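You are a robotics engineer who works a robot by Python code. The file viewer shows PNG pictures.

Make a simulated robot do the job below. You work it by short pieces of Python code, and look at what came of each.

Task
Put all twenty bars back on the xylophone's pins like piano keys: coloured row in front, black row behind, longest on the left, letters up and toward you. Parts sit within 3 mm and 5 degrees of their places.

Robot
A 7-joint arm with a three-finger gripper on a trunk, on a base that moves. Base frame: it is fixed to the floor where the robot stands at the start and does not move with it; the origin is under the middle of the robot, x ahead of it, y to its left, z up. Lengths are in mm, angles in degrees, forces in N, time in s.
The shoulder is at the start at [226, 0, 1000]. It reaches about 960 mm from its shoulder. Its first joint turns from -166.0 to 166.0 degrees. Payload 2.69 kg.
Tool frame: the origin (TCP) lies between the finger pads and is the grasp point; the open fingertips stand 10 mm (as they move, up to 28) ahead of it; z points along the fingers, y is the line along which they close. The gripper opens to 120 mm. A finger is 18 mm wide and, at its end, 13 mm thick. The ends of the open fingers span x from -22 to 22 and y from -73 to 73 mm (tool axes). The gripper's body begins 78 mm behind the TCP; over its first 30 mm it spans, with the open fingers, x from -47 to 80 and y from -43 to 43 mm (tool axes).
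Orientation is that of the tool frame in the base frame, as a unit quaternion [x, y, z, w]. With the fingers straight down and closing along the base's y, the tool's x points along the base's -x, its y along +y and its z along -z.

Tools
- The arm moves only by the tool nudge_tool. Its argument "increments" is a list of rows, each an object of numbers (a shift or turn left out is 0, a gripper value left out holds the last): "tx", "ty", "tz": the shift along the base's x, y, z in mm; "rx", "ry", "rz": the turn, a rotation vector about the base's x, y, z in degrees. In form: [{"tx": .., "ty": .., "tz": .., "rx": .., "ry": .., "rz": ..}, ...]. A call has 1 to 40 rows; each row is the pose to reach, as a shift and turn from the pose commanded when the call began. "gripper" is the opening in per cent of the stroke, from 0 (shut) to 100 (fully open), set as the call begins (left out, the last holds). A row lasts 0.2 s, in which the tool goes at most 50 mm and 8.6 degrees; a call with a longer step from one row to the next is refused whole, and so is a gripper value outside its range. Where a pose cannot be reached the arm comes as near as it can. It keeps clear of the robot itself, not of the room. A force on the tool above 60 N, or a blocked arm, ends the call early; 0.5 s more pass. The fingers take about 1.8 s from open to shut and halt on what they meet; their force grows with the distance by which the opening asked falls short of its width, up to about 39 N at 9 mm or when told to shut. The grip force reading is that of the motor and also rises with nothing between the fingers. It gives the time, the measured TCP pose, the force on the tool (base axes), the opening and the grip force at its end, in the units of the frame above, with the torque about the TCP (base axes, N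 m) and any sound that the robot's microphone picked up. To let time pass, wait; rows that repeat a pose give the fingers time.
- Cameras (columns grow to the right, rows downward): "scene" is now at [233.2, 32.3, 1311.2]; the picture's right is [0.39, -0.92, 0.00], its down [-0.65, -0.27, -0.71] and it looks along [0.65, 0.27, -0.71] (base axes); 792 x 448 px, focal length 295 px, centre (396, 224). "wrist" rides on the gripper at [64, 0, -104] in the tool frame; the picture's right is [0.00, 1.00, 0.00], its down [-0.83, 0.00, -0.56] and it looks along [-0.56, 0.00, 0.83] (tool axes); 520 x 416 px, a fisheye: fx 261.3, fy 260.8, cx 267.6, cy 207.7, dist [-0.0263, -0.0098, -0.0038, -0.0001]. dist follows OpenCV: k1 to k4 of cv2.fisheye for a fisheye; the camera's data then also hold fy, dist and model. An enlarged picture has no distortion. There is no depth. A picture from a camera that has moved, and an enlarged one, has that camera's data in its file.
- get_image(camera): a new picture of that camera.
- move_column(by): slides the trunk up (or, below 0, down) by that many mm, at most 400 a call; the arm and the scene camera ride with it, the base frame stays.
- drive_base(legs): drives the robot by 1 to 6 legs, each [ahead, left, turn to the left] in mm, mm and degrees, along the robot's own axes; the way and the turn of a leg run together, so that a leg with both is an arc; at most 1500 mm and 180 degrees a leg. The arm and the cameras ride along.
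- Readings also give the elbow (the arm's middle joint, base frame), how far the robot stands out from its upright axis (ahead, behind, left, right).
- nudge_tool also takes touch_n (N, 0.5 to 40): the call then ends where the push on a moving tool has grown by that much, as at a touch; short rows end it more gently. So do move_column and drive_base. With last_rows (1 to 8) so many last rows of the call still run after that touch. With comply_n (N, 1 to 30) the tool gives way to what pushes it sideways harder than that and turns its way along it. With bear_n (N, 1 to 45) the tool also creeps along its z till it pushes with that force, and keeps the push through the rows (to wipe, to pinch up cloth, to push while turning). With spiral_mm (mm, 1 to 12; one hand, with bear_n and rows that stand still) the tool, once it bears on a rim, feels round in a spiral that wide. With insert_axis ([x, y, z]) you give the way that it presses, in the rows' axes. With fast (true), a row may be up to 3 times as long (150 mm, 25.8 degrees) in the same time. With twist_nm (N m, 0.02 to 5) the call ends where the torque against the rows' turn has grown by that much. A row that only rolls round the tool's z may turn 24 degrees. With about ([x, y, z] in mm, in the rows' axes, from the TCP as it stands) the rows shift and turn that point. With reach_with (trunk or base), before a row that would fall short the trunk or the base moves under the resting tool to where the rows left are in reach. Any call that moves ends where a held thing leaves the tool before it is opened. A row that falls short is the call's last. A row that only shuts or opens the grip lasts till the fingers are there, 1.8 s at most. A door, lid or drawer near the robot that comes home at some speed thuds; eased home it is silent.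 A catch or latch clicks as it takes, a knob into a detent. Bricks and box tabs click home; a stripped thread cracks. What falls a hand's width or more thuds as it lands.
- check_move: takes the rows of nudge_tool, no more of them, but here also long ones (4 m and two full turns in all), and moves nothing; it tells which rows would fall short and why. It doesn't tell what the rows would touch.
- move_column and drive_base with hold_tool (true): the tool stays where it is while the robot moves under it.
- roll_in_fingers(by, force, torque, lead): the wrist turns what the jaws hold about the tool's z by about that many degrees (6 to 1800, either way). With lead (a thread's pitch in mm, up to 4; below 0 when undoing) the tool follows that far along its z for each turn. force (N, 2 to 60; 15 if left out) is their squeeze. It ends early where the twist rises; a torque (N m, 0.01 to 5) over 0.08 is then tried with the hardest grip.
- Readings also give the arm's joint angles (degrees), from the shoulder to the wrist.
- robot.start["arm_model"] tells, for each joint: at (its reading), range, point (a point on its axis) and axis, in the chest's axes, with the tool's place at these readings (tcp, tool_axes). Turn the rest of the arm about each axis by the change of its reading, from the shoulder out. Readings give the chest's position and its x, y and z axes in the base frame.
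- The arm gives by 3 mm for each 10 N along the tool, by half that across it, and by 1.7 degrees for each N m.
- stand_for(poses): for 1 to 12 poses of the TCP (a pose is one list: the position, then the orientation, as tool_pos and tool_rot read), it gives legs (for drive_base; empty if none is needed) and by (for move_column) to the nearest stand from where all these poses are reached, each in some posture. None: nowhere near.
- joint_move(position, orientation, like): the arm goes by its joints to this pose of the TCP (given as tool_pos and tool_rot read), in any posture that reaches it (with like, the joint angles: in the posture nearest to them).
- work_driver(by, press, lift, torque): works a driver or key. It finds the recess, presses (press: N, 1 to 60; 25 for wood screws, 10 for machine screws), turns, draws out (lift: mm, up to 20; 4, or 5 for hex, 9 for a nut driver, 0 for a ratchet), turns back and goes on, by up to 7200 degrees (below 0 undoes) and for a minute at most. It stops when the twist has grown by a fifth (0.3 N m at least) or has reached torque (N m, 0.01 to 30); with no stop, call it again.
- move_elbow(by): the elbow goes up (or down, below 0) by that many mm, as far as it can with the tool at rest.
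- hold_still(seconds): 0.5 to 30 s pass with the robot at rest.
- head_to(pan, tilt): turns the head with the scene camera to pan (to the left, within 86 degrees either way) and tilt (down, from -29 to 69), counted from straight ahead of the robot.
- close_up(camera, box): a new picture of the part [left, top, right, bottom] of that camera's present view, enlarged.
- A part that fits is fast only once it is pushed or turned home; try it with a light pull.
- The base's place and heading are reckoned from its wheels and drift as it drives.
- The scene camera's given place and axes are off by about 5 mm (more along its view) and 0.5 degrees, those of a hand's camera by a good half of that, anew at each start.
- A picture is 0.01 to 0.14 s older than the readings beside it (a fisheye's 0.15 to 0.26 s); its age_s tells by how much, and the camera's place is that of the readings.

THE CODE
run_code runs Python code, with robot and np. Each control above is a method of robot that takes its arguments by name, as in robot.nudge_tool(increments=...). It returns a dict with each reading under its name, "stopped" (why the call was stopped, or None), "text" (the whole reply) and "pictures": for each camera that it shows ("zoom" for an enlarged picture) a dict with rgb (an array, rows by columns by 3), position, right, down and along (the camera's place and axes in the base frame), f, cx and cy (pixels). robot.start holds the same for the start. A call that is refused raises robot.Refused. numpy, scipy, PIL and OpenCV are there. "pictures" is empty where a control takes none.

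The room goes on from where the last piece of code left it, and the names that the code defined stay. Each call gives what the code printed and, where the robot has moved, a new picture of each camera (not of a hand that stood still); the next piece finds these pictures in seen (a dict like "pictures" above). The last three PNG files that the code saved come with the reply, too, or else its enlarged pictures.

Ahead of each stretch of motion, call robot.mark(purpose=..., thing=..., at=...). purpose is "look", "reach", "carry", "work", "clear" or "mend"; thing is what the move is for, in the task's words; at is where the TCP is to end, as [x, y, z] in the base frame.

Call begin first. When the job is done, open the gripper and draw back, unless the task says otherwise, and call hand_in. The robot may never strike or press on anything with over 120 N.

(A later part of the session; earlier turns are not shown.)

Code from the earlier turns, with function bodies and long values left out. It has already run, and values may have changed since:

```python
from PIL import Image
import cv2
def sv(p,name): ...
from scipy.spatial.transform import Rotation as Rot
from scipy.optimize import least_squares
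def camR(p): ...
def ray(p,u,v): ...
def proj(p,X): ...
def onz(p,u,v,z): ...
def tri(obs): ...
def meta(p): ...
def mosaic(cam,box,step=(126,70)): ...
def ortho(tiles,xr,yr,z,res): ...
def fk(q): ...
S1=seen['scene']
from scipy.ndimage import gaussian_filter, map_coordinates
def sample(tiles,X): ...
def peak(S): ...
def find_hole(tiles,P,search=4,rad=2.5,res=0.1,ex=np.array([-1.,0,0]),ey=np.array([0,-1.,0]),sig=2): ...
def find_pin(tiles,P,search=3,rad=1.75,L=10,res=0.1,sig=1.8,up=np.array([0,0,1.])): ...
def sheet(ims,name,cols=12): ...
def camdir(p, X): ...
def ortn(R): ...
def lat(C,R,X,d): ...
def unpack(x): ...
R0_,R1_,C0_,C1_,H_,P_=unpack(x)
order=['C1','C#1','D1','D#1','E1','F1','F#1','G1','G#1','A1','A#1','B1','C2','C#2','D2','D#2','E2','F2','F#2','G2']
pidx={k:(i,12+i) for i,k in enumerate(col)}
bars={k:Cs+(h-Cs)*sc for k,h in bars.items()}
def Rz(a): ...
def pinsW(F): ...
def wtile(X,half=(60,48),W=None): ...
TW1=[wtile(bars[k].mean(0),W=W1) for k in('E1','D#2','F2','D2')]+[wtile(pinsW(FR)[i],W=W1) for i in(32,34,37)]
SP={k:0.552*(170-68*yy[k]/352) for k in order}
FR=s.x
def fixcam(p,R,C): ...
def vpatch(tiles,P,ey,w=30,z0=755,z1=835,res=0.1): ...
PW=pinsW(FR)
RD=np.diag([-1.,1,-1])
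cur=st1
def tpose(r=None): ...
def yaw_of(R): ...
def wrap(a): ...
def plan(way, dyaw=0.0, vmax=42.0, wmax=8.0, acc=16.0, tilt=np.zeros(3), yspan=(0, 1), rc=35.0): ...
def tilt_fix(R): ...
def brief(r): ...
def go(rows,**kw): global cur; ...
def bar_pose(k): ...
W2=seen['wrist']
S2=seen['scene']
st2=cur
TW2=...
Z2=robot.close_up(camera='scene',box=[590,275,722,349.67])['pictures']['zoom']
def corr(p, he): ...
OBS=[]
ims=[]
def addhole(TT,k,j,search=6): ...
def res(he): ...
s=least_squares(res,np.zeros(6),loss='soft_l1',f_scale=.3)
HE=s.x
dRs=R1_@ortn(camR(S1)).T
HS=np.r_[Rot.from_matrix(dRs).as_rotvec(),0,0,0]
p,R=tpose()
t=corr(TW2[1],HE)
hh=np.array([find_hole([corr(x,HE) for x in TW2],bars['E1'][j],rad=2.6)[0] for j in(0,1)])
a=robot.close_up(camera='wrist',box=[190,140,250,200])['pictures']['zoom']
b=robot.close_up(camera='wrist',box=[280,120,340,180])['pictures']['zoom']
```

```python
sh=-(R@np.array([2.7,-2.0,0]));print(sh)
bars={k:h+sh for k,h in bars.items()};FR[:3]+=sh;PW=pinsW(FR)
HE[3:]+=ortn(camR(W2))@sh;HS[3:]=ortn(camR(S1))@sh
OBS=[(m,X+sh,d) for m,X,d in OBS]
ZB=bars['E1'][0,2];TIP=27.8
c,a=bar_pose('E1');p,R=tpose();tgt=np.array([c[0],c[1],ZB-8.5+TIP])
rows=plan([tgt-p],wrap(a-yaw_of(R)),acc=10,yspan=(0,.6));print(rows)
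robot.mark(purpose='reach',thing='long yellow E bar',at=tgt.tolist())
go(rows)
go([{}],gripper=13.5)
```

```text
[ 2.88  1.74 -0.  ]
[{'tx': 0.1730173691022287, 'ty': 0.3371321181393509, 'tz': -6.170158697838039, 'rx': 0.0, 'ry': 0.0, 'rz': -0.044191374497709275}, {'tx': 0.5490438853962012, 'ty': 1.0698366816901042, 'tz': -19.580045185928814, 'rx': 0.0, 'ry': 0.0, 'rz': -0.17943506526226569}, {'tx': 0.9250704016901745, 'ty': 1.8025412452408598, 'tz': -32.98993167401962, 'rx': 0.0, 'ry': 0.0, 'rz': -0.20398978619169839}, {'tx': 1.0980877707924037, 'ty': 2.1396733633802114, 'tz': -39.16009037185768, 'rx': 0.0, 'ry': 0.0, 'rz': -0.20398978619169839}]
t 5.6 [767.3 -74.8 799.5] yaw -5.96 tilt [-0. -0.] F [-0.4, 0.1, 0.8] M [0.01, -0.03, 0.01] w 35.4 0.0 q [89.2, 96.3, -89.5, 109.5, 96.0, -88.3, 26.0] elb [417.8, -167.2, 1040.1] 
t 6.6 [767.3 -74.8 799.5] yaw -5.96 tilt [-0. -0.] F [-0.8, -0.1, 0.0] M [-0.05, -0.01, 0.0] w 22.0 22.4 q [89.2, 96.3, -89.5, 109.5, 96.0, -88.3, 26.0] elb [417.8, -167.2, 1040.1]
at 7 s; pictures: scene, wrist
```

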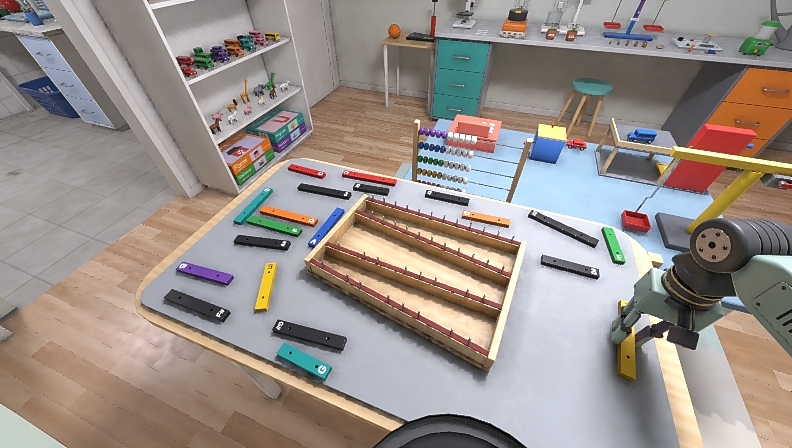

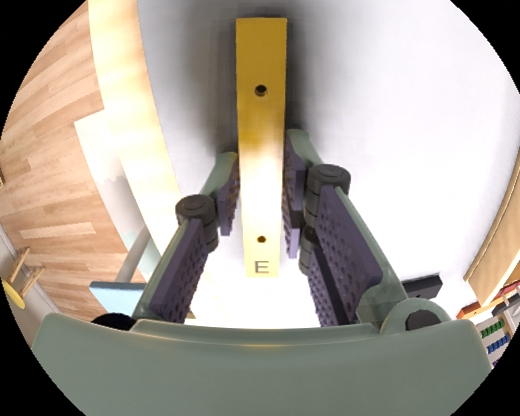

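```python
W3=seen['wrist'];print(W3['position']-W2['position'],np.degrees(Rot.from_matrix(ortn(camR(W3)).T@ortn(camR(W2))).as_rotvec()))
TW3=[corr(wtile(bars['E1'][j],half=(50,50),W=corr(W3,HE)),HE) for j in(0,1)]
o=[find_hole(TW3,bars['E1'][j],rad=2.7) for j in(0,1)];hh=np.array([x[0] for x in o]);print(hh-bars['E1'],np.linalg.norm(hh[0]-hh[1]),SP['E1'])
Z3=robot.close_up(camera='scene',box=[570,295,702,369.67])['pictures']['zoom']
sheet([t['rgb'] for t in TW3]+[Z3['rgb']]+[cv2.resize(x[2],None,fx=2,fy=2) for x in o],'w.png',3)
```

```text
[  0.4   4.2 -39.1] [ 0.04 -0.07 -0.58]
[[-0.47  1.3   0.  ]
 [ 0.22  1.28  0.  ]] 86.22494890246392 87.01527272727273
at 7 s; pictures: none, as the robot has not moved
```

View /workdir/runs/start0/w.png

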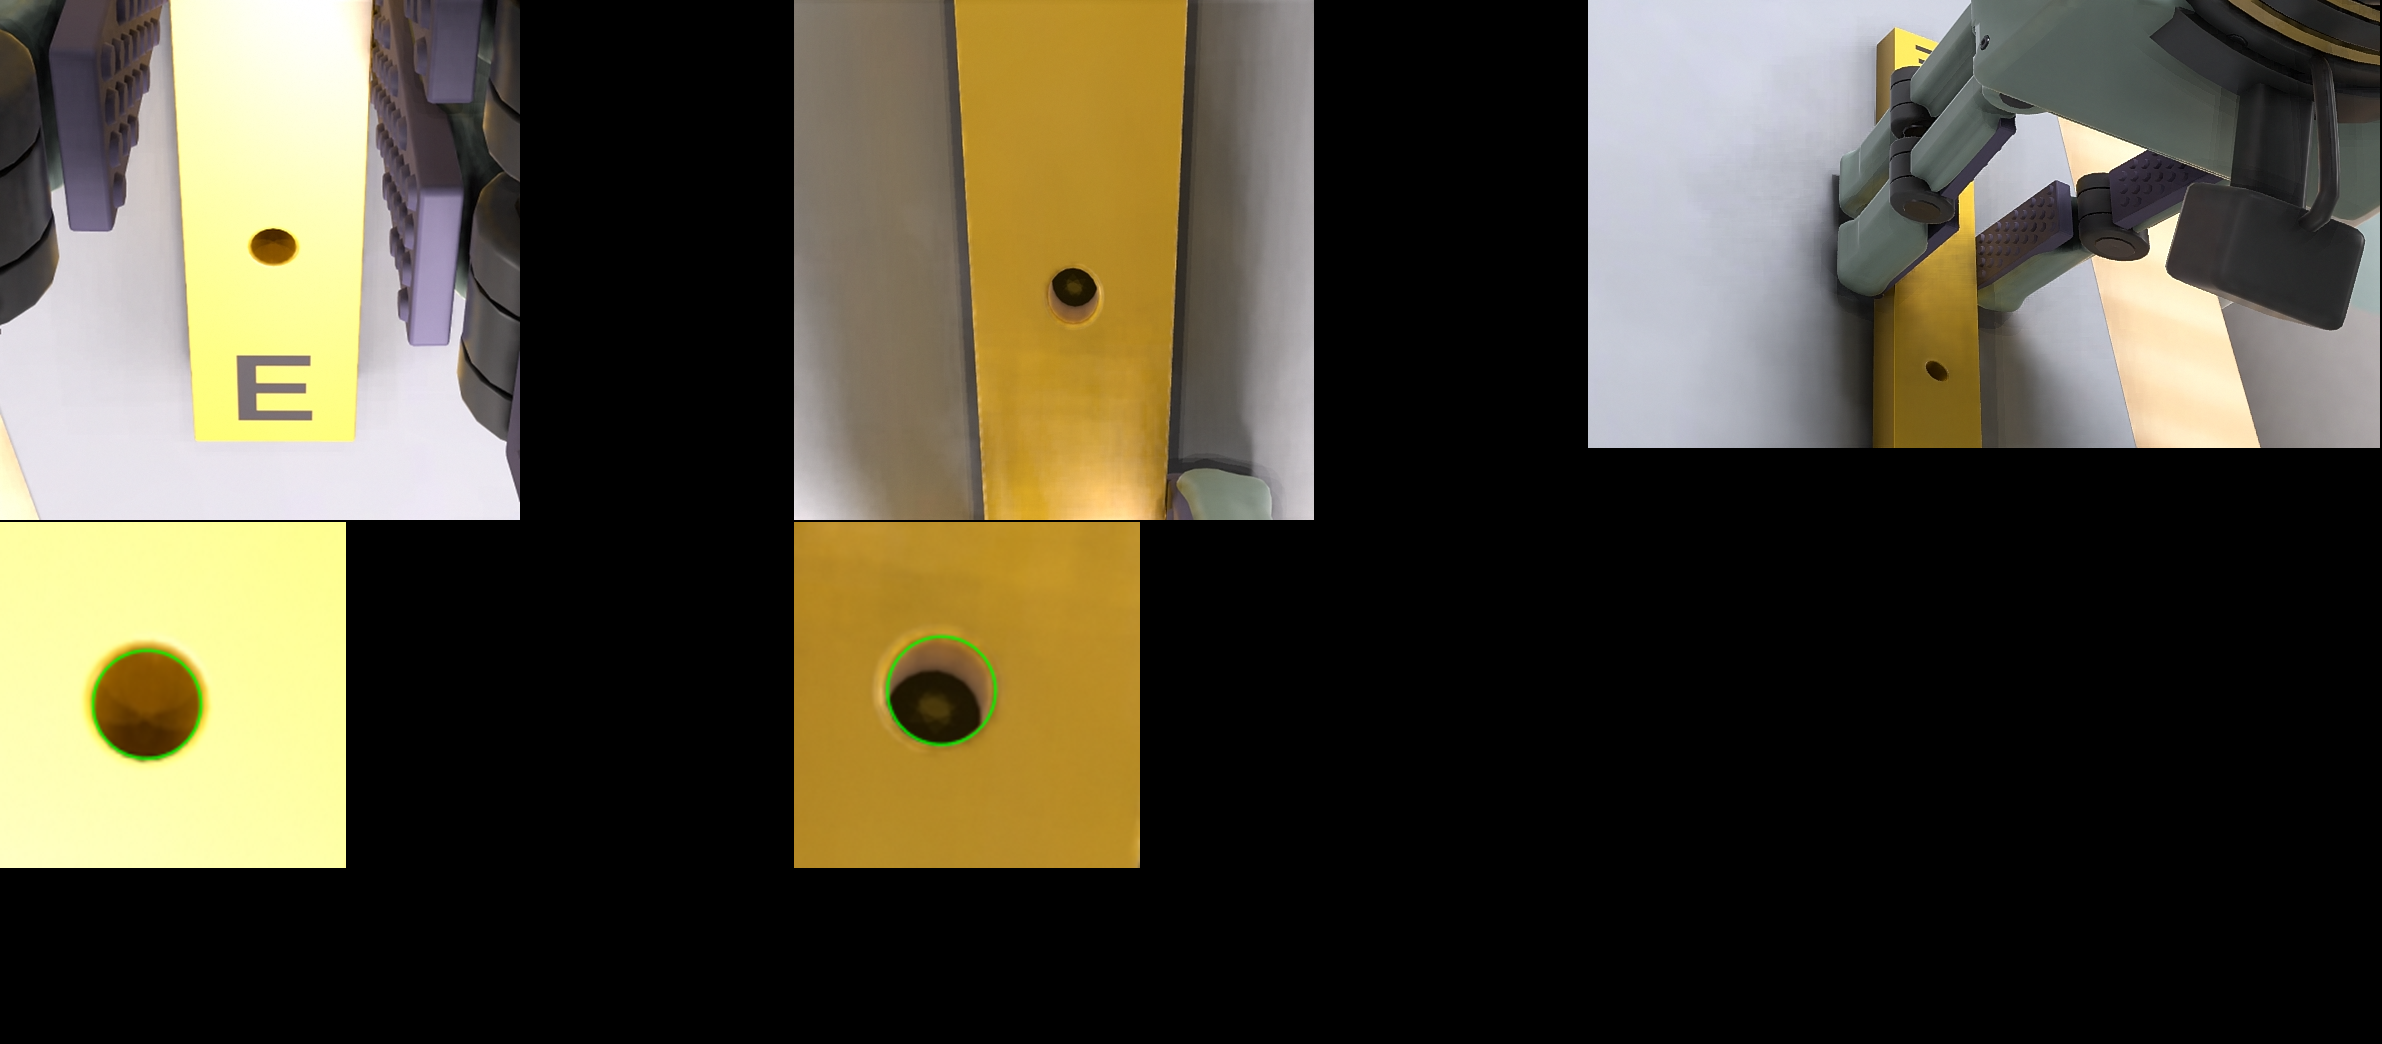

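```python
LEN={k:SP[k]/0.552 for k in order}
def bar_RT(b):  # b = x,y,z(top centre),yaw,pitch ; local +x = letter end
    return Rot.from_euler('ZY',[b[3],b[4]],degrees=True).as_matrix(),np.asarray(b[:3],float)
def edge_search(tiles,P,n,t,search,res=0.05,sig=2.5,hw=1.0):
    g=np.arange(-search-0.6,search+0.6,res);X=P+g[None,:,None]*n+np.linspace(-hw,hw,9)[:,None,None]*t
    im,cov=sample(tiles,X)
    if cov<0.99: return None
    pr=im.mean(0);G=np.linalg.norm(gaussian_filter(np.sqrt(pr+5),(sig,0),order=(1,0)),axis=1)
    m=int(0.6/res);Gm=G[m:-m];i=int(np.argmax(Gm))+m
    if i==m or i==len(G)-m-1: return None
    d=0.5*(G[i-1]-G[i+1])/(G[i-1]-2*G[i]+G[i+1]-1e-12)
    return P+(g[i]+d*res)*n,G[i]
def fit_bar(tiles,k,b0,searches=(3,1.0,0.6),zsig=2.,psig=1.5,hide=(-46,28),draw=True,verbose=True,HW=11.):
    C=tiles[0]['position'];b=np.array(b0,float);L=LEN[k]/2
    for sr in searches:
        R,T=bar_RT(b);cx=((C-T)@R)[0];sg=np.sign(cx);E=[]
        for x in np.arange(-L+3,L-2,4.):
            if hide and hide[0]<x*sg<hide[1] and x*sg>-24: continue
            for s in(-1,1):
                o=edge_search(tiles,T+R@[x,s*HW,0],R[:,1]*s,R[:,0],sr)
                if o and o[1]>0.03:E.append((1,s*HW,o[0]))
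        for s in(-1,1):
            for y in np.linspace(-8,8,7):
                o=edge_search(tiles,T+R@[s*L,y,0],R[:,0]*s,R[:,1],sr*1.3)
                if o and o[1]>0.03:E.append((0,s*L,o[0]))
        ax=np.array([e[0] for e in E]);val=np.array([e[1] for e in E]);D=np.array([e[2] for e in E])-C
        def rs(b):
            R,T=bar_RT(b);c=(C-T)@R;d=D@R;X=c-d*(c[2]/d[:,2])[:,None]
            return np.r_[(X[np.arange(len(E)),ax]-val)/0.08,(b[2]-b0[2])/zsig,(b[4]-b0[4])/psig]
        s=least_squares(rs,b,loss='soft_l1');s=least_squares(rs,s.x,loss='cauchy');b=s.x
    e=s.fun[:-2]*0.08;R,T=bar_RT(b)
    hs=[find_hole(tiles,T+R@[q*SP[k]/2,0,0],search=1.2,rad=2.7,ex=-R[:,0],ey=-R[:,1]) for q in(1,-1)]
    hd=np.array([((h[0]-T)@R)[:2]-[q*SP[k]/2,0] for h,q in zip(hs,(1,-1))])
    if verbose: print(' bar',k,b,'n',len(e),'inl',(np.abs(e)<.2).sum(),'ends',[int(((np.abs(e)<.2)&(ax==0)&(val*q>0)).sum()) for q in(1,-1)],'side bias %.2f'%np.median((e*np.sign(val))[ax==1]),'holes',hd.ravel())
    vis=None
    if draw:
        rr=0.16;gx=np.arange(-L-5,L+5,rr);gy=np.arange(16,-16,-rr)
        vis=sample(tiles,T+gy[:,None,None]*R[:,1]+gx[None,:,None]*R[:,0])[0].astype(np.uint8)
        f=lambda x,y:(int((x-gx[0])/rr*16),int((gy[0]-y)/rr*16))
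        for q in(1,-1): cv2.circle(vis,f(q*SP[k]/2,0),int(3.3/rr*16),(0,255,0),1,cv2.LINE_AA,4)
        for (a_,v_,X),ee in zip(E,e):
            l=(X-T)@R;cv2.circle(vis,f(l[0],l[1]),24,(0,255,0) if abs(ee)<.2 else (255,0,255),-1,cv2.LINE_AA,4)
    return b,vis
def wbox(box): return corr(robot.close_up(camera='wrist',box=[float(x) for x in box])['pictures']['zoom'],HE)
TB=[wbox([187,2,337,152]),wbox([187,140,337,290])]
c,a=bar_pose('E1');b,vis=fit_bar(TB,'E1',[*c,a,0]);print(c,a)
Image.fromarray(vis).save('b.png')
# scene check relative to D#2
Zs=[corr(Z3,HS),corr(robot.close_up(camera='scene',box=[520,210,652,284.67])['pictures']['zoom'],HS)]
for k,j in(('E1',1),('D#2',0),('D#2',1),('F2',0),('C#1',1)): print(k,find_hole(Zs,bars[k][j],rad=2.6)[0]-bars[k][j])
```

```text
bar E1 [769.14 -75.07 777.51  -5.69  -0.05] n 66 inl 66 ends [7, 7] side bias -0.01 holes [ 0.17 -0.03  0.1   0.  ]
[768.7  -76.36 778.84] -5.59121186156187
E1 [0.01 0.49 0.  ]
D#2 [ 0.05 -0.13  0.  ]
D#2 [ 0.09 -0.17  0.  ]
F2 [ 0.03 -0.18  0.  ]
C#1 [ 0.06 -0.15  0.  ]
at 7 s; pictures: b.png
```

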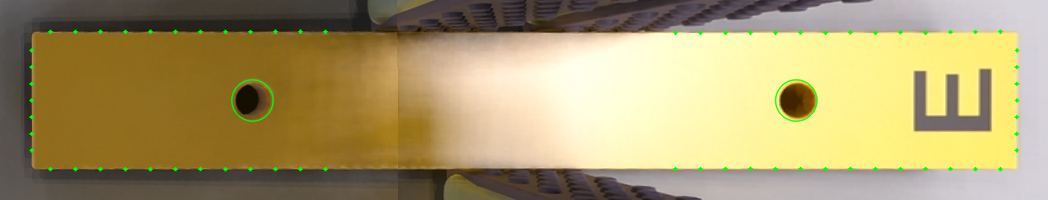

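```python
p2,R2=tpose(st2);c2=corr(W2,HE)
CT=(c2['position']-p2)@R2;RCT=camR(c2)@R2   # camera axes (rows) in tool frame
print(CT,RCT)
def tool_from_cam(c):
    R=camR(c).T@RCT;return c['position']-R@CT,R
def slot(k): return (PW[pidx[k][0]]+PW[pidx[k][1]])/2
def inhand(c,b):
    p,R=tool_from_cam(c);Rb,T=bar_RT(b);return (T-p)@R,R.T@Rb
def from_hand(c,ih):
    p,R=tool_from_cam(c);Rb=R@ih[1];e=Rot.from_matrix(Rb).as_euler('ZYX',degrees=True);return np.r_[p+R@ih[0],e[0],e[1]]
IH=inhand(TB[0],b);print(IH)
k='E1';d=slot(k)+[0,0,2+6+12]-b[:3];d[2]-=0.7
rows=plan([[0,0,d[2]+18],[d[0],d[1],d[2]+18],d],wrap(FR[3]-b[3]));print(len(rows),d,robot.check_move(increments=rows)['text'])
robot.mark(purpose='carry',thing='long yellow E bar',at=(tpose()[0]+d-[0,0,25]).tolist())
go(rows)
```

```text
[ 59.46   1.86 -99.41] [[ 0.01  1.   -0.  ]
 [-0.83  0.01 -0.56]
 [-0.56  0.01  0.83]]
(array([-1.06, -0.1 , 20.76]), array([[-1.,  0., -0.],
       [ 0.,  1.,  0.],
       [ 0.,  0., -1.]]))
13 [ 85.38 298.25  67.87] every row is in reach
t 9.7 [850.9 222.6 866. ] yaw -5.04 tilt [ 0.23 -0.01] F [0.5, -0.2, -1.0] M [0.01, -0.02, -0.03] w 22.0 22.3 q [51.3, 105.8, -86.6, 107.1, 106.2, -88.4, 60.9] elb [619.6, -56.8, 1102.8]
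at 10 s; pictures: scene, wrist
```

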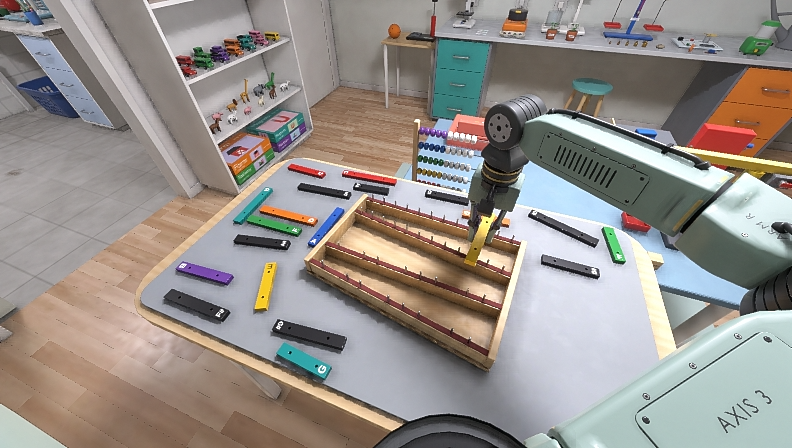

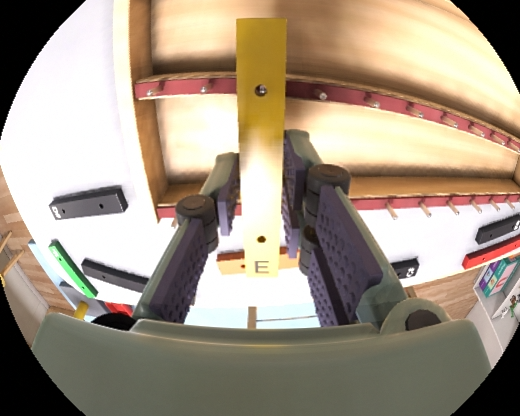

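```python
MASK=np.zeros((416,520),np.uint8)
for poly in([(222,148),(240,148),(240,235),(222,250),(185,330),(125,330),(172,222),(172,195),(196,188)],[(282,124),(308,126),(326,160),(352,168),(356,195),(402,268),(414,295),(450,315),(500,330),(520,416),(0,416),(40,308),(125,308),(305,320),(296,270),(282,255)]):
    cv2.fillPoly(MASK,[np.array(poly,np.int32)],1)
def visible_pins(Wc,b=None,k=None,maxang=47,skip=()):
    out=[]
    for i,P in enumerate(PW):
        uv=proj(Wc,P)
        if i in skip or not(12<uv[0]<508 and 10<uv[1]<330): continue
        if np.degrees(np.arccos(camdir(Wc,P)[2]))>maxang: continue
        if MASK[max(0,int(uv[1])-4):int(uv[1])+5,int(uv[0])-4:int(uv[0])+5].any(): continue
        if b is not None:
            R,T=bar_RT(b);c=(Wc['position']-T)@R;d=(P-Wc['position'])@R;X=c-d*c[2]/d[2]
            if abs(X[1])<14 and abs(X[0])<LEN[k]/2+5: continue
        out.append(i)
    return out
def cover(Wc,pts,size=130,mg=16):
    uv=[proj(Wc,P) for P in pts];left=list(range(len(uv)));boxes=[]
    while left:
        best=None
        for i in left:
            for j in left:
                l=uv[i][0]-mg;t=uv[j][1]-mg
                ins=[q for q in left if l+mg-.01<=uv[q][0]<=l+size-mg and t+mg-.01<=uv[q][1]<=t+size-mg]
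                if best is None or len(ins)>len(best):best=ins
        U=np.array([uv[q] for q in best]);c=(U.max(0)+U.min(0))/2;h=max(45,(U.max(0)-U.min(0)).max()/2+mg)
        l=np.clip(c[0]-h,0,520-2*h);t=np.clip(c[1]-h,0,416-2*h);boxes.append([l,t,l+2*h,t+2*h]);left=[q for q in left if q not in best]
    return boxes
def move_cam(c,x):  # world-axes rotation (about camera centre) and shift
    return fixcam(c,camR(c)@Rot.from_rotvec(x[:3]).as_matrix().T,c['position']+x[3:6])
def pnp_pins(tiles,idx,searches=(3.5,0.9),name='p.png',rsig=0.25):
    c0=tiles[0];x=np.zeros(6)
    for sr in searches:
        TT=[move_cam(t,x) for t in tiles];o=[find_pin(TT,PW[i],search=sr,rad=2.0,L=5) for i in idx]
        ok=np.array([q[1]>0.3 for q in o]);D=np.array([camdir(TT[0],q[0]) for q in o])[ok];X=PW[idx][ok]
        def rs(x):
            c=move_cam(c0,x);v=(X-c['position'])@camR(c).T;e=np.cross(v,D)*(150/np.linalg.norm(v,axis=1))[:,None]
            return np.r_[e.ravel()/0.1,np.degrees(x[:3])/rsig,x[3:]/4]
        s=least_squares(rs,x,loss='soft_l1',x_scale=[.005]*3+[1]*3);s=least_squares(rs,s.x,loss='cauchy',x_scale=[.005]*3+[1]*3);x=s.x
    e=np.linalg.norm(s.fun[:-6].reshape(-1,3),axis=1)*.1
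    print(' pnp rot',np.degrees(x[:3]),'shift',x[3:],'pins',np.array(idx)[ok],'res',e)
    return x,[q[2] for q in o]
def measure(k,W=None):
    global TB,TP,IH
    W=W or robot.get_image(camera='wrist')['pictures']['wrist'];Wc=corr(W,HE);b0=from_hand(Wc,IH)
    idx=visible_pins(Wc,b0,k)
    TB=[wbox([187,2,337,152]),wbox([187,140,337,290])];TP=[wbox(bx) for bx in cover(Wc,PW[idx])]
    return solve(k,idx)
def solve(k,idx):
    global IH,CAM,BH
    x,ims=pnp_pins(TP,idx);TT=[move_cam(t,x) for t in TB];CAM=TT[0]
    b,vis=fit_bar(TT,k,from_hand(CAM,IH));IH=inhand(CAM,b);BH=b
    sheet(ims,'p.png',12);P=np.array(Image.open('p.png'));Wd=max(P.shape[1],vis.shape[1])
    Image.fromarray(np.vstack([np.pad(i,((0,0),(0,Wd-i.shape[1]),(0,0))) for i in(P,vis)])).save('p.png')
    d=slot(k)-b[:3];p,R=tool_from_cam(CAM)
    print(' offset',d[:2],'yaw %.2f'%wrap(FR[3]-b[3]),'bottom over tips %.1f'%(b[2]-12-FR[2]-2),'pitch %.2f'%b[4],'inhand',IH[0],'tool',p,'tilt',-tilt_fix(R)[:2])
    return d,wrap(FR[3]-b[3])
d,dy=measure('E1',seen['wrist'])
```

```text
pnp rot [-0.09  0.1  -0.05] shift [-1.22 -0.7   1.85] pins [ 5  6  7 12 13 15 16 17 18] res [0.03 0.01 0.04 0.05 0.07 0.03 0.05 0.02 0.03]
 bar E1 [851.49 222.56 845.56  -4.84   0.2 ] n 66 inl 65 ends [7, 7] side bias 0.01 holes [ 0.18 -0.04  0.09  0.01]
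 offset [3.04 0.62] yaw -0.07 bottom over tips 5.5 pitch 0.20 inhand [-1.16 -0.1  20.84] tool [850.39 222.68 866.41] tilt [0.22 0.13]
at 10 s; pictures: p.png
```

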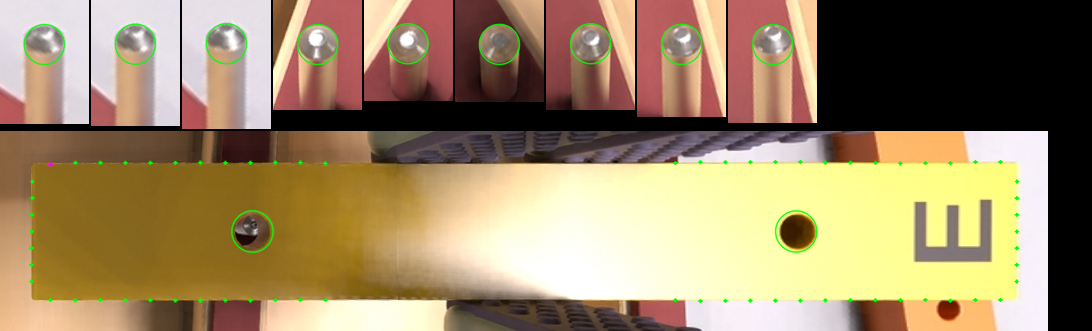

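```python
robot.mark(purpose='carry',thing='long yellow E bar',at=[853.4,223.3,842])
go([dict(tx=d[0]*.6,ty=d[1]*.6,tz=-2,rz=dy*.5),dict(tx=d[0],ty=d[1],tz=-4,rz=dy)])
d,dy=measure('E1')
```

```text
t 10.5 [854.7 222.8 862.9] yaw -5.04 tilt [0.23 0.1 ] F [-0.4, -0.3, 0.1] M [-0.01, 0.01, 0.02] w 22.0 21.7 q [50.8, 105.5, -87.0, 106.4, 105.9, -88.3, 60.6] elb [623.5, -57.5, 1096.9] 
 pnp rot [ 0.02  0.02 -0.04] shift [-0.97 -0.65  0.54] pins [ 5  6  7 12 13 15 16 17] res [0.03 0.01 0.04 0.04 0.03 0.01 0.03 0.05]
 bar E1 [855.42 222.77 842.06  -4.85   0.12] n 66 inl 64 ends [7, 7] side bias 0.00 holes [ 0.19 -0.05  0.16  0.07]
 offset [-0.9   0.41] yaw -0.06 bottom over tips 2.0 pitch 0.12 inhand [-1.15 -0.1  20.87] tool [854.32 222.87 862.94] tilt [0.26 0.07]
at 10 s; pictures: scene, wrist, p.png
```

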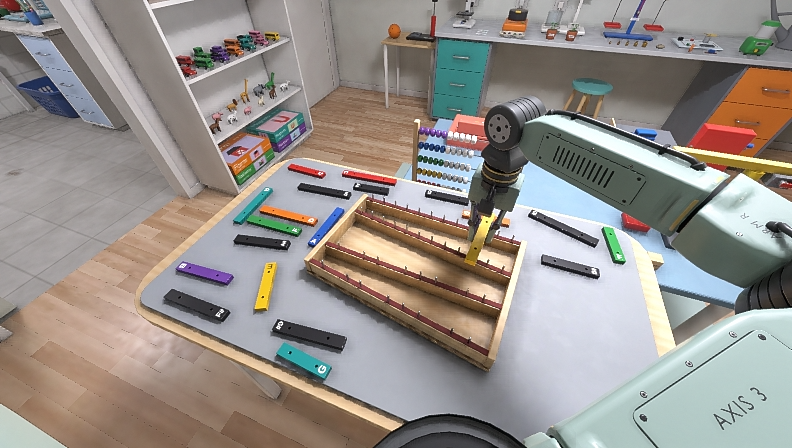

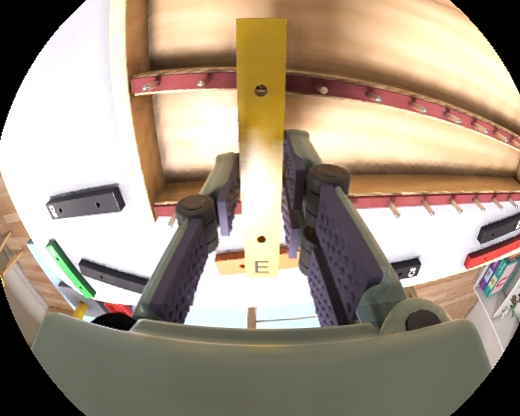

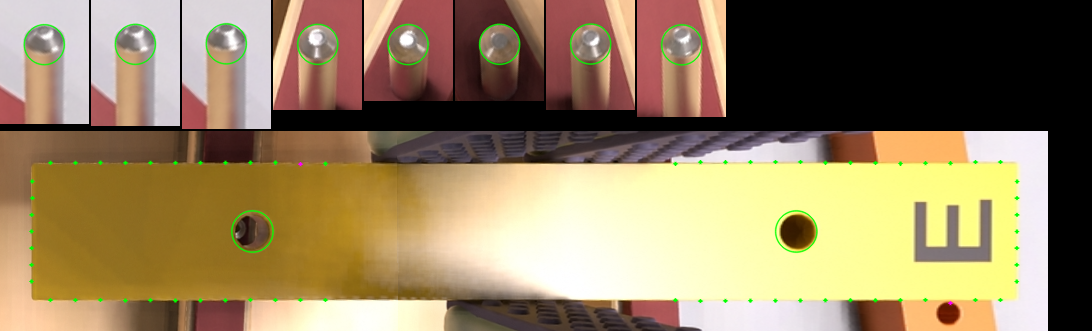

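```python
zs=[-1,-2.5,-4.5,-7,-10,-13.5,-17,-20]
go([dict(tx=d[0]*.7,ty=d[1],tz=z,rz=dy) for z in zs],touch_n=6)
d,dy=measure('E1')
```

```text
t 12.0 [854.7 223.6 859.6] yaw -5.04 tilt [ 0.11 -0.01] F [-0.6, -0.7, -0.9] M [-0.02, 0.0, -0.01] w 22.0 22.5 q [50.7, 105.1, -87.3, 106.6, 105.3, -88.2, 61.1] elb [626.2, -57.8, 1096.5] STOP stopped in row 5: the force on the tool changed by as much as was asked; the commanded pose now lies on the row's line, as far along as the tool got
 pnp rot [-0.03  0.06 -0.02] shift [-1.19  0.12  1.09] pins [ 5  6  7 12 13 15 16 17] res [0.02 0.01 0.04 0.04 0.02 0.03 0.03 0.05]
 bar E1 [855.24 223.76 837.87  -4.94   0.06] n 66 inl 66 ends [7, 7] side bias -0.01 holes [ 0.19 -0.06  0.11 -0.02]
 offset [-0.72 -0.58] yaw 0.03 bottom over tips -2.2 pitch 0.06 inhand [-1.12 -0.1  20.86] tool [854.14 223.91 858.73] tilt [0.13 0.05]
at 12 s; pictures: scene, wrist, p.png
```

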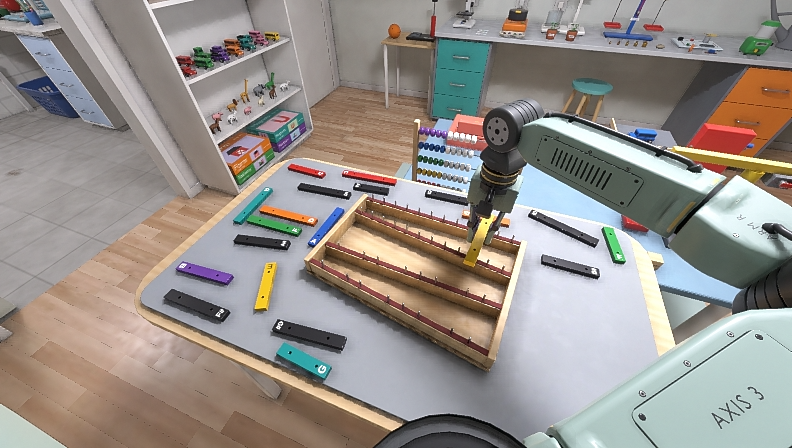

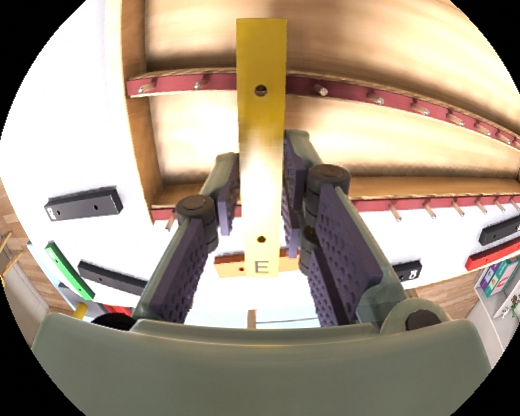

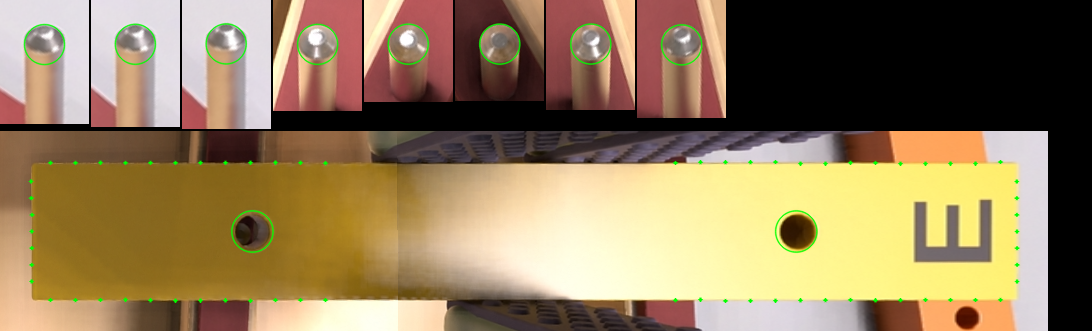

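```python
zs=[0,-1.5,-3.5,-6,-9,-12.5,-16]
go([dict(tx=d[0],ty=d[1],tz=z) for z in zs],touch_n=6)
d,dy=measure('E1')
```

```text
t 13.8 [853.1 223.9 843.2] yaw -5.04 tilt [ 0.11 -0.01] F [-0.3, 0.1, 0.2] M [-0.02, -0.02, 0.0] w 22.0 22.6 q [50.7, 103.8, -88.5, 107.4, 103.7, -87.2, 61.5] elb [626.6, -56.7, 1086.8] 
 pnp rot [-0.05  0.01  0.05] shift [-2.57 -0.27  2.32] pins [ 5  6  7 12 13 15 16 17] res [0.03 0.01 0.04 0.03 0.05 0.04 0.   0.05]
 bar E1 [854.9  223.66 823.59  -4.95  -0.03] n 66 inl 65 ends [7, 7] side bias 0.00 holes [-0.05 -0.09 -0.   -0.69]
 offset [-0.38 -0.47] yaw 0.04 bottom over tips -16.5 pitch -0.03 inhand [-1.11 -0.1  20.79] tool [853.81 223.79 844.38] tilt [0.18 0.02]
at 14 s; pictures: scene, wrist, p.png
```

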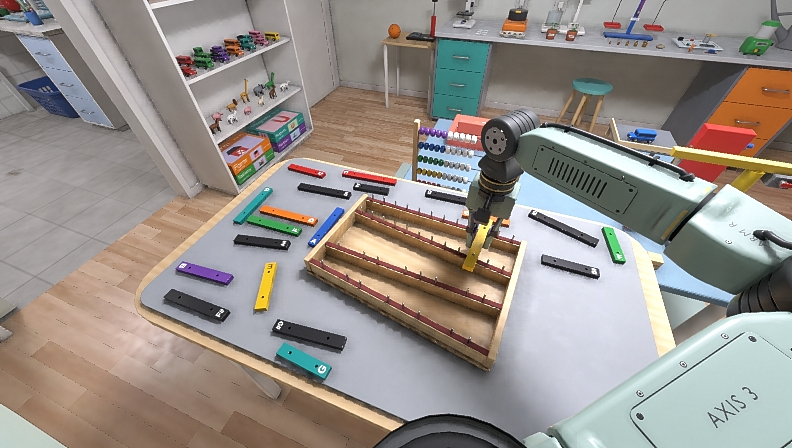

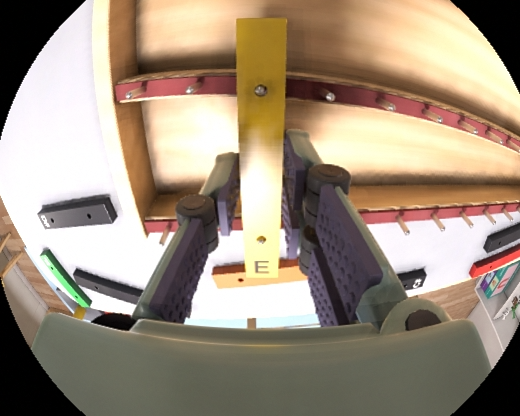

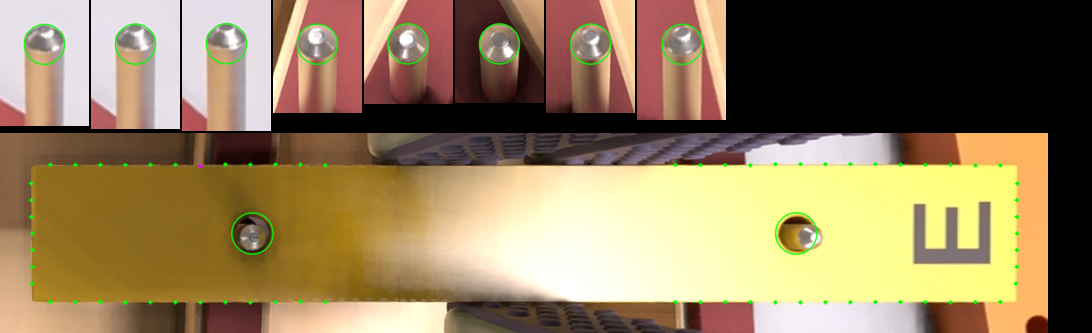

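```python
HE[3:]+=camR(CAM)@np.array([-1.3,-0.4,1.4])
robot.mark(purpose='clear',thing='long yellow E bar',at=cur['tool_pos'])
go([{}],gripper=30)
IHs=IH
d,dy=measure('E1')
```

```text
t 14.8 [853.  223.9 843.2] yaw -5.04 tilt [ 0.11 -0.01] F [0.0, -0.8, 0.3] M [-0.01, 0.01, 0.03] w 36.2 0.0 q [50.7, 103.8, -88.5, 107.4, 103.7, -87.2, 61.5] elb [626.6, -56.7, 1086.8] 
 pnp rot [-0.06  0.03  0.07] shift [-1.4   0.17 -0.44] pins [ 5  6  7 12 13 15 16 17] res [0.03 0.01 0.03 0.05 0.05 0.03 0.01 0.03]
 bar E1 [854.74 223.81 820.36  -5.    -0.06] n 66 inl 65 ends [7, 7] side bias 0.00 holes [ 0.04 -0.12 -0.58 -0.43]
 offset [-0.22 -0.63] yaw 0.09 bottom over tips -19.7 pitch -0.06 inhand [-1.1  -0.   22.65] tool [853.66 223.85 843.01] tilt [0.17 0.03]
at 15 s; pictures: scene, wrist, p.png
```

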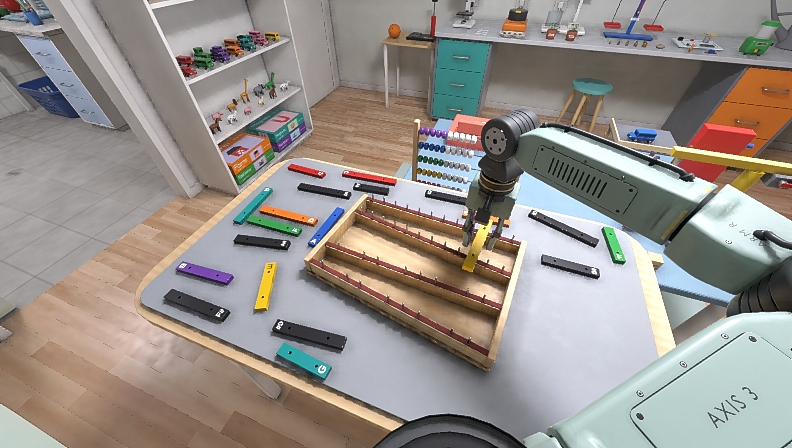

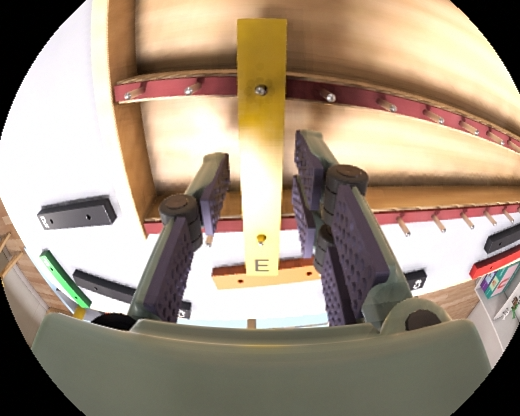

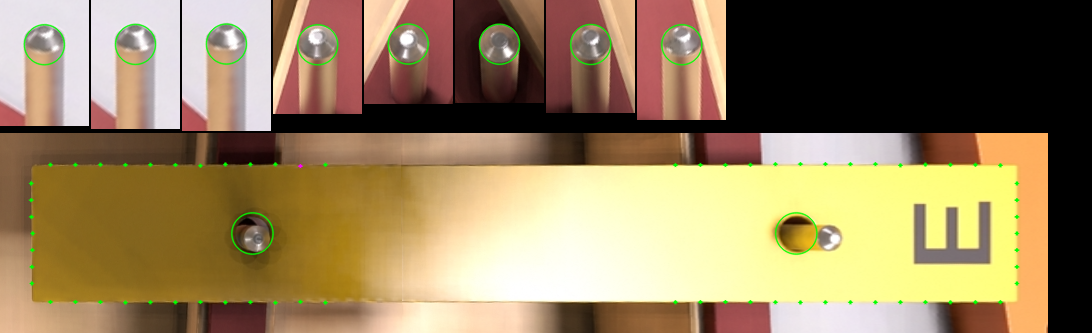

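```python
ZSEAT=820.4;placed=['E1'];ZVIA=895.
CMD=tool_from_cam(CAM)[0].copy();CYAW=-5.0
_go=go
def go(rows,**kw):
    global CMD,CYAW
    r=_go(rows,**kw);p,R=tpose();l=rows[-1]
    if r['stopped']: CMD=p.copy();CYAW=yaw_of(R)
    else:
        CMD=CMD+np.array([l.get('tx',0),l.get('ty',0),l.get('tz',0)])
        dy=np.degrees(np.unwrap([0]+[np.radians(x.get('rz',0)) for x in rows])[-1]);CYAW+=dy
        if np.abs([l.get('tx',0),l.get('ty',0),l.get('tz',0)]).max()>0:
            e=p-CMD;print('   vs cmd',e,'%.2f'%wrap(yaw_of(R)-CYAW));CMD+=0.3*e;CYAW+=0.3*wrap(yaw_of(R)-CYAW)
    return r
def travel(tgt,dyaw,zvia=ZVIA,s0=18,s1=50,extra=(),fixtilt=False):
    d=np.asarray(tgt)-CMD;h=zvia-CMD[2]
    way=[[0,0,h]]+[np.asarray(e)-CMD for e in extra]+[[d[0],d[1],h],d]
    W=np.array([np.zeros(3)]+way);Lt=np.linalg.norm(np.diff(W,axis=0),axis=1).sum()-25
    return plan(way,dyaw,yspan=(s0/Lt,1-s1/Lt),tilt=tilt_fix(tpose()[1])*(1 if fixtilt else 0))
NAME={'C':'red','D':'orange','E':'yellow','F':'green','G':'teal','A':'blue','B':'purple'}
def nm(k): return ('long ' if k[-1]=='1' else 'short ')+('black' if '#' in k else NAME[k[0]])+' '+k[:-1]+' bar'
DEPTH=8.0
def reach(k,dyaw=None,dz=0,off=(0,0),grip=None,**kw):
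    c,a=bar_pose(k);tgt=np.array([c[0]+off[0],c[1]+off[1],ZB-DEPTH+TIP+dz])
    dy=wrap(a-CYAW) if dyaw is None else dyaw+wrap(a-CYAW-dyaw)
    rows=travel(tgt,dy,**kw);t=robot.check_move(increments=rows)['text'];print(k,len(rows),'rows, turn %.0f'%dy,t)
    assert t.startswith('every row'),t
    robot.mark(purpose='reach',thing=nm(k),at=tgt.tolist())
    go(rows,**({} if grip is None else dict(gripper=grip)))
def look_bar(k,searches=(4,1.0,0.6)):
    global IH,TB,BH
    TB=[wbox([187,2,337,152]),wbox([187,140,337,290])];c,a=bar_pose(k)
    b,vis=fit_bar(TB,k,[*c,a,0],searches=searches,psig=0.5);IH=inhand(TB[0],b);BH=b;Image.fromarray(vis).save('b.png')
    print(' in hand',IH[0],'yaw %.2f'%np.degrees(np.arctan2(-IH[1][1,0],-IH[1][0,0])),'grip depth %.1f'%(TIP-IH[0][2]),'seen-map',b[:3]-c,'%.2f'%wrap(b[3]-a))
    return b
reach('D#2');look_bar('D#2')
```

```text
D#2 15 rows, turn -84 every row is in reach
t 18.3 [901.5  21.3 799.9] yaw -88.70 tilt [-0.08  0.08] F [-0.8, 0.7, 0.3] M [0.01, -0.03, -0.01] w 36.2 0.1 q [63.4, 101.1, -95.9, 91.8, 100.9, -84.0, 115.8] elb [567.1, -111.9, 1067.5] 
   vs cmd [-0.22 -0.47  1.26] -0.15
 bar D#2 [902.04  22.26 778.54 -88.6    0.09] n 45 inl 43 ends [7, 5] side bias 0.00 holes [ 0.2  -0.04  0.39  0.31]
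 in hand [-1.06 -0.91 20.77] yaw -0.15 grip depth 7.0 seen-map [ 0.31  0.49 -0.3 ] -0.05
at 18 s; pictures: scene, wrist, b.png
```

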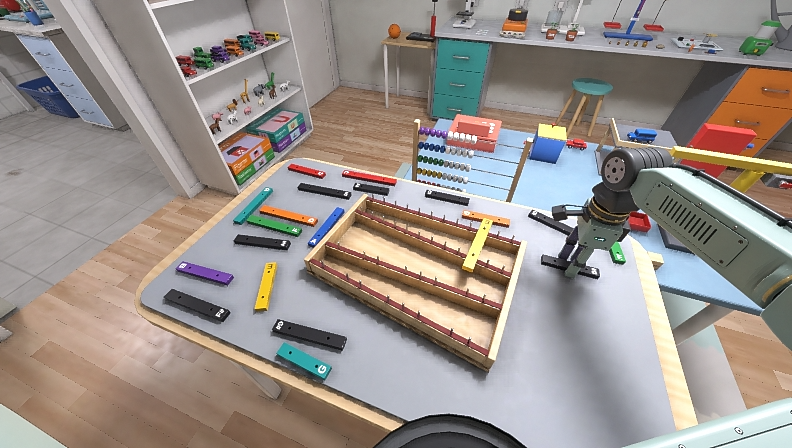

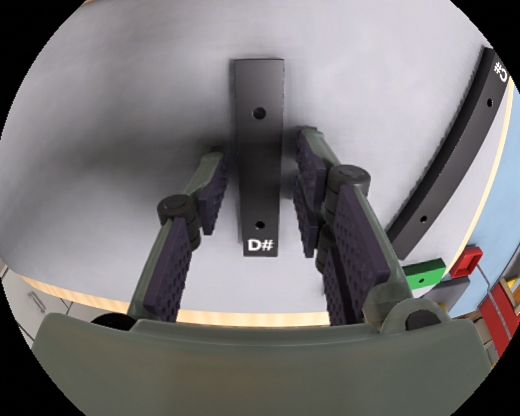

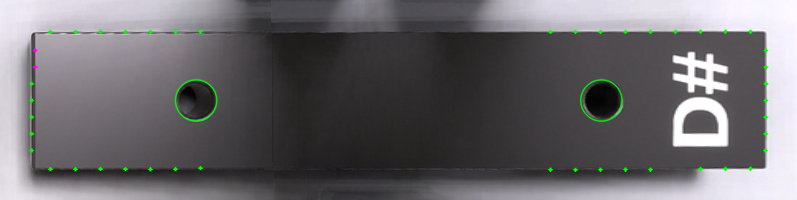

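```python
def fit_bar(tiles,k,b0,searches=(3,1.0,0.6),zsig=2.,psig=1.5,draw=True,verbose=True,HW=11.):
    C=tiles[0]['position'];b=np.array(b0,float);L=LEN[k]/2
    for it,sr in enumerate(searches):
        R,T=bar_RT(b);cx=((C-T)@R)[0];sg=np.sign(cx);E=[]
        for x in np.arange(-L+3,L-2,3.):
            if -24<x*sg<27: continue
            for s in(-1,1):
                o=edge_search(tiles,T+R@[x,s*HW,0],R[:,1]*s,R[:,0],sr)
                if o and o[1]>0.03:E.append((1,s*HW,o[0],0.08))
        for s in(-1,1):
            for y in np.linspace(-8,8,7):
                o=edge_search(tiles,T+R@[s*L,y,0],R[:,0]*s,R[:,1],sr*1.3+(0.6 if s==sg and abs(cx)>L else 0))
                if o and o[1]>0.03:E.append((0,s*L,o[0],0.08))
        if it>0:
            for q in(1,-1):
                h=find_hole(tiles,T+R@[q*SP[k]/2,0,0],search=1.2,rad=2.7,ex=-R[:,0],ey=-R[:,1])
                E.append((0,q*SP[k]/2-sg*0.17,h[0],0.08))
        ax=np.array([e[0] for e in E]);val=np.array([e[1] for e in E]);D=np.array([e[2] for e in E])-C
        amb=(ax==0)&(np.abs(val-sg*L)<1e-6)&(abs(cx)>L)
        def rs(b):
            R,T=bar_RT(b);c=(C-T)@R;d=D@R;X=c-d*(c[2]/d[:,2])[:,None];X2=c-d*((c[2]+11.7)/d[:,2])[:,None]
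            e=X[np.arange(len(E)),ax]-val;e2=X2[:,0]-val
            e=np.where(amb,np.where(np.abs(e2)<np.abs(e),e2,e)*0.5,e)
            return np.r_[e/0.08,(b[2]-b0[2])/zsig,(b[4]-b0[4])/psig]
        s=least_squares(rs,b,loss='soft_l1');s=least_squares(rs,s.x,loss='cauchy');b=s.x
    e=s.fun[:-2]*0.08;R,T=bar_RT(b)
    if verbose: print(' bar',k,b,'n',len(e),'inl',(np.abs(e)<.2).sum(),'ends',[int(((np.abs(e)<.2)&(ax==0)&(np.abs(val-q*L)<1e-6)).sum()) for q in(1,-1)],'side bias %.2f'%np.median((e*np.sign(val))[ax==1]),'holes',e[-2:])
    rr=0.16;gx=np.arange(-L-5,L+5,rr);gy=np.arange(16,-16,-rr)
    vis=sample(tiles,T+gy[:,None,None]*R[:,1]+gx[None,:,None]*R[:,0])[0].astype(np.uint8)
    f=lambda x,y:(int((x-gx[0])/rr*16),int((gy[0]-y)/rr*16))
    for q in(1,-1): cv2.circle(vis,f(q*SP[k]/2,0),int(3.3/rr*16),(0,255,0),1,cv2.LINE_AA,4)
    for (a_,v_,X,_),ee in zip(E,e):
        l=(X-T)@R;cv2.circle(vis,f(l[0],l[1]),24,(0,255,0) if abs(ee)<.2 else (255,0,255),-1,cv2.LINE_AA,4)
    return b,vis
def grip(k):
    go([{}],gripper=13.5);assert 20<cur['gripper_width']<23.5,cur['gripper_width']
    return look_bar(k,searches=(4,1.0,0.6))
def still():
    global cur
    cur=robot.hold_still(seconds=0.5);print('   still F',cur['contact_force'],cur['moment'],cur['tool_pos'])
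def carry(k,dyaw=None,over=4.0,**kw):
    yb=np.degrees(np.arctan2(-IH[1][1,0],-IH[1][0,0]))   # bar heading relative to tool heading is -yb
    Rt=Rz(CYAW)@RD;hb=np.degrees(np.arctan2((Rt@IH[1])[1,0],(Rt@IH[1])[0,0]))
    dy=wrap(FR[3]-hb) if dyaw is None else dyaw+wrap(FR[3]-hb-dyaw)
    tgt=slot(k)+[0,0,2+over+12]-Rz(CYAW+dy)@RD@IH[0]
    rows=travel(tgt,dy,s1=15,**kw);t=robot.check_move(increments=rows)['text'];print(k,len(rows),'rows, turn %.0f'%dy,t)
    assert t.startswith('every row'),t
    robot.mark(purpose='carry',thing=nm(k),at=(tgt-[0,0,over+17]).tolist())
    go(rows);still()
    assert 20<cur['gripper_width']<23.5
    return measure(k)
grip('D#2');d,dy=carry('D#2')
```

```text
t 19.4 [901.5  21.2 799.8] yaw -88.70 tilt [-0.08  0.08] F [0.1, 0.5, 0.9] M [0.0, 0.0, 0.04] w 22.1 22.7 q [63.4, 101.1, -95.9, 91.8, 100.9, -84.0, 115.8] elb [567.1, -111.9, 1067.5] 
 bar D#2 [902.83  22.05 778.62 -88.61   0.28] n 57 inl 56 ends [7, 7] side bias 0.01 holes [-0.07 -0.77]
 in hand [-1.19 -0.12 20.59] yaw -0.14 grip depth 7.2 seen-map [ 1.11  0.28 -0.22] -0.06
D#2 17 rows, turn 84 every row is in reach
t 23.3 [695.8 446.7 864.3] yaw -5.39 tilt [-0.23  0.01] F [-0.2, 0.8, 0.0] M [-0.01, 0.03, 0.01] w 22.1 22.5 q [23.5, 105.7, -82.7, 120.2, 107.3, -88.4, 102.7] elb [708.6, 85.9, 1099.6] 
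   vs cmd [ 0.01  0.99 -0.37] -0.34
   still F [-0.1, 0.5, 0.1] [0.0, 0.01, -0.01] [696.0, 446.2, 864.4]
 pnp rot [-0.   -0.03 -0.13] shift [-1.39 -0.01  0.26] pins [14 15 16 19 20 21 26 27 28 36 37 39] res [0.03 0.03 0.03 0.03 0.02 0.03 0.02 0.   0.01 0.05 0.08 0.05]
 bar D#2 [696.12 444.15 842.89  -5.32   0.37] n 58 inl 55 ends [5, 7] side bias 0.03 holes [0.08 0.45]
 offset [0.84 1.33] yaw 0.41 bottom over tips 2.8 pitch 0.37 inhand [-1.12 -0.14 20.89] tool [695.08 444.47 863.79] tilt [-0.2   0.18]
at 24 s; pictures: scene, wrist, b.png, p.png
```

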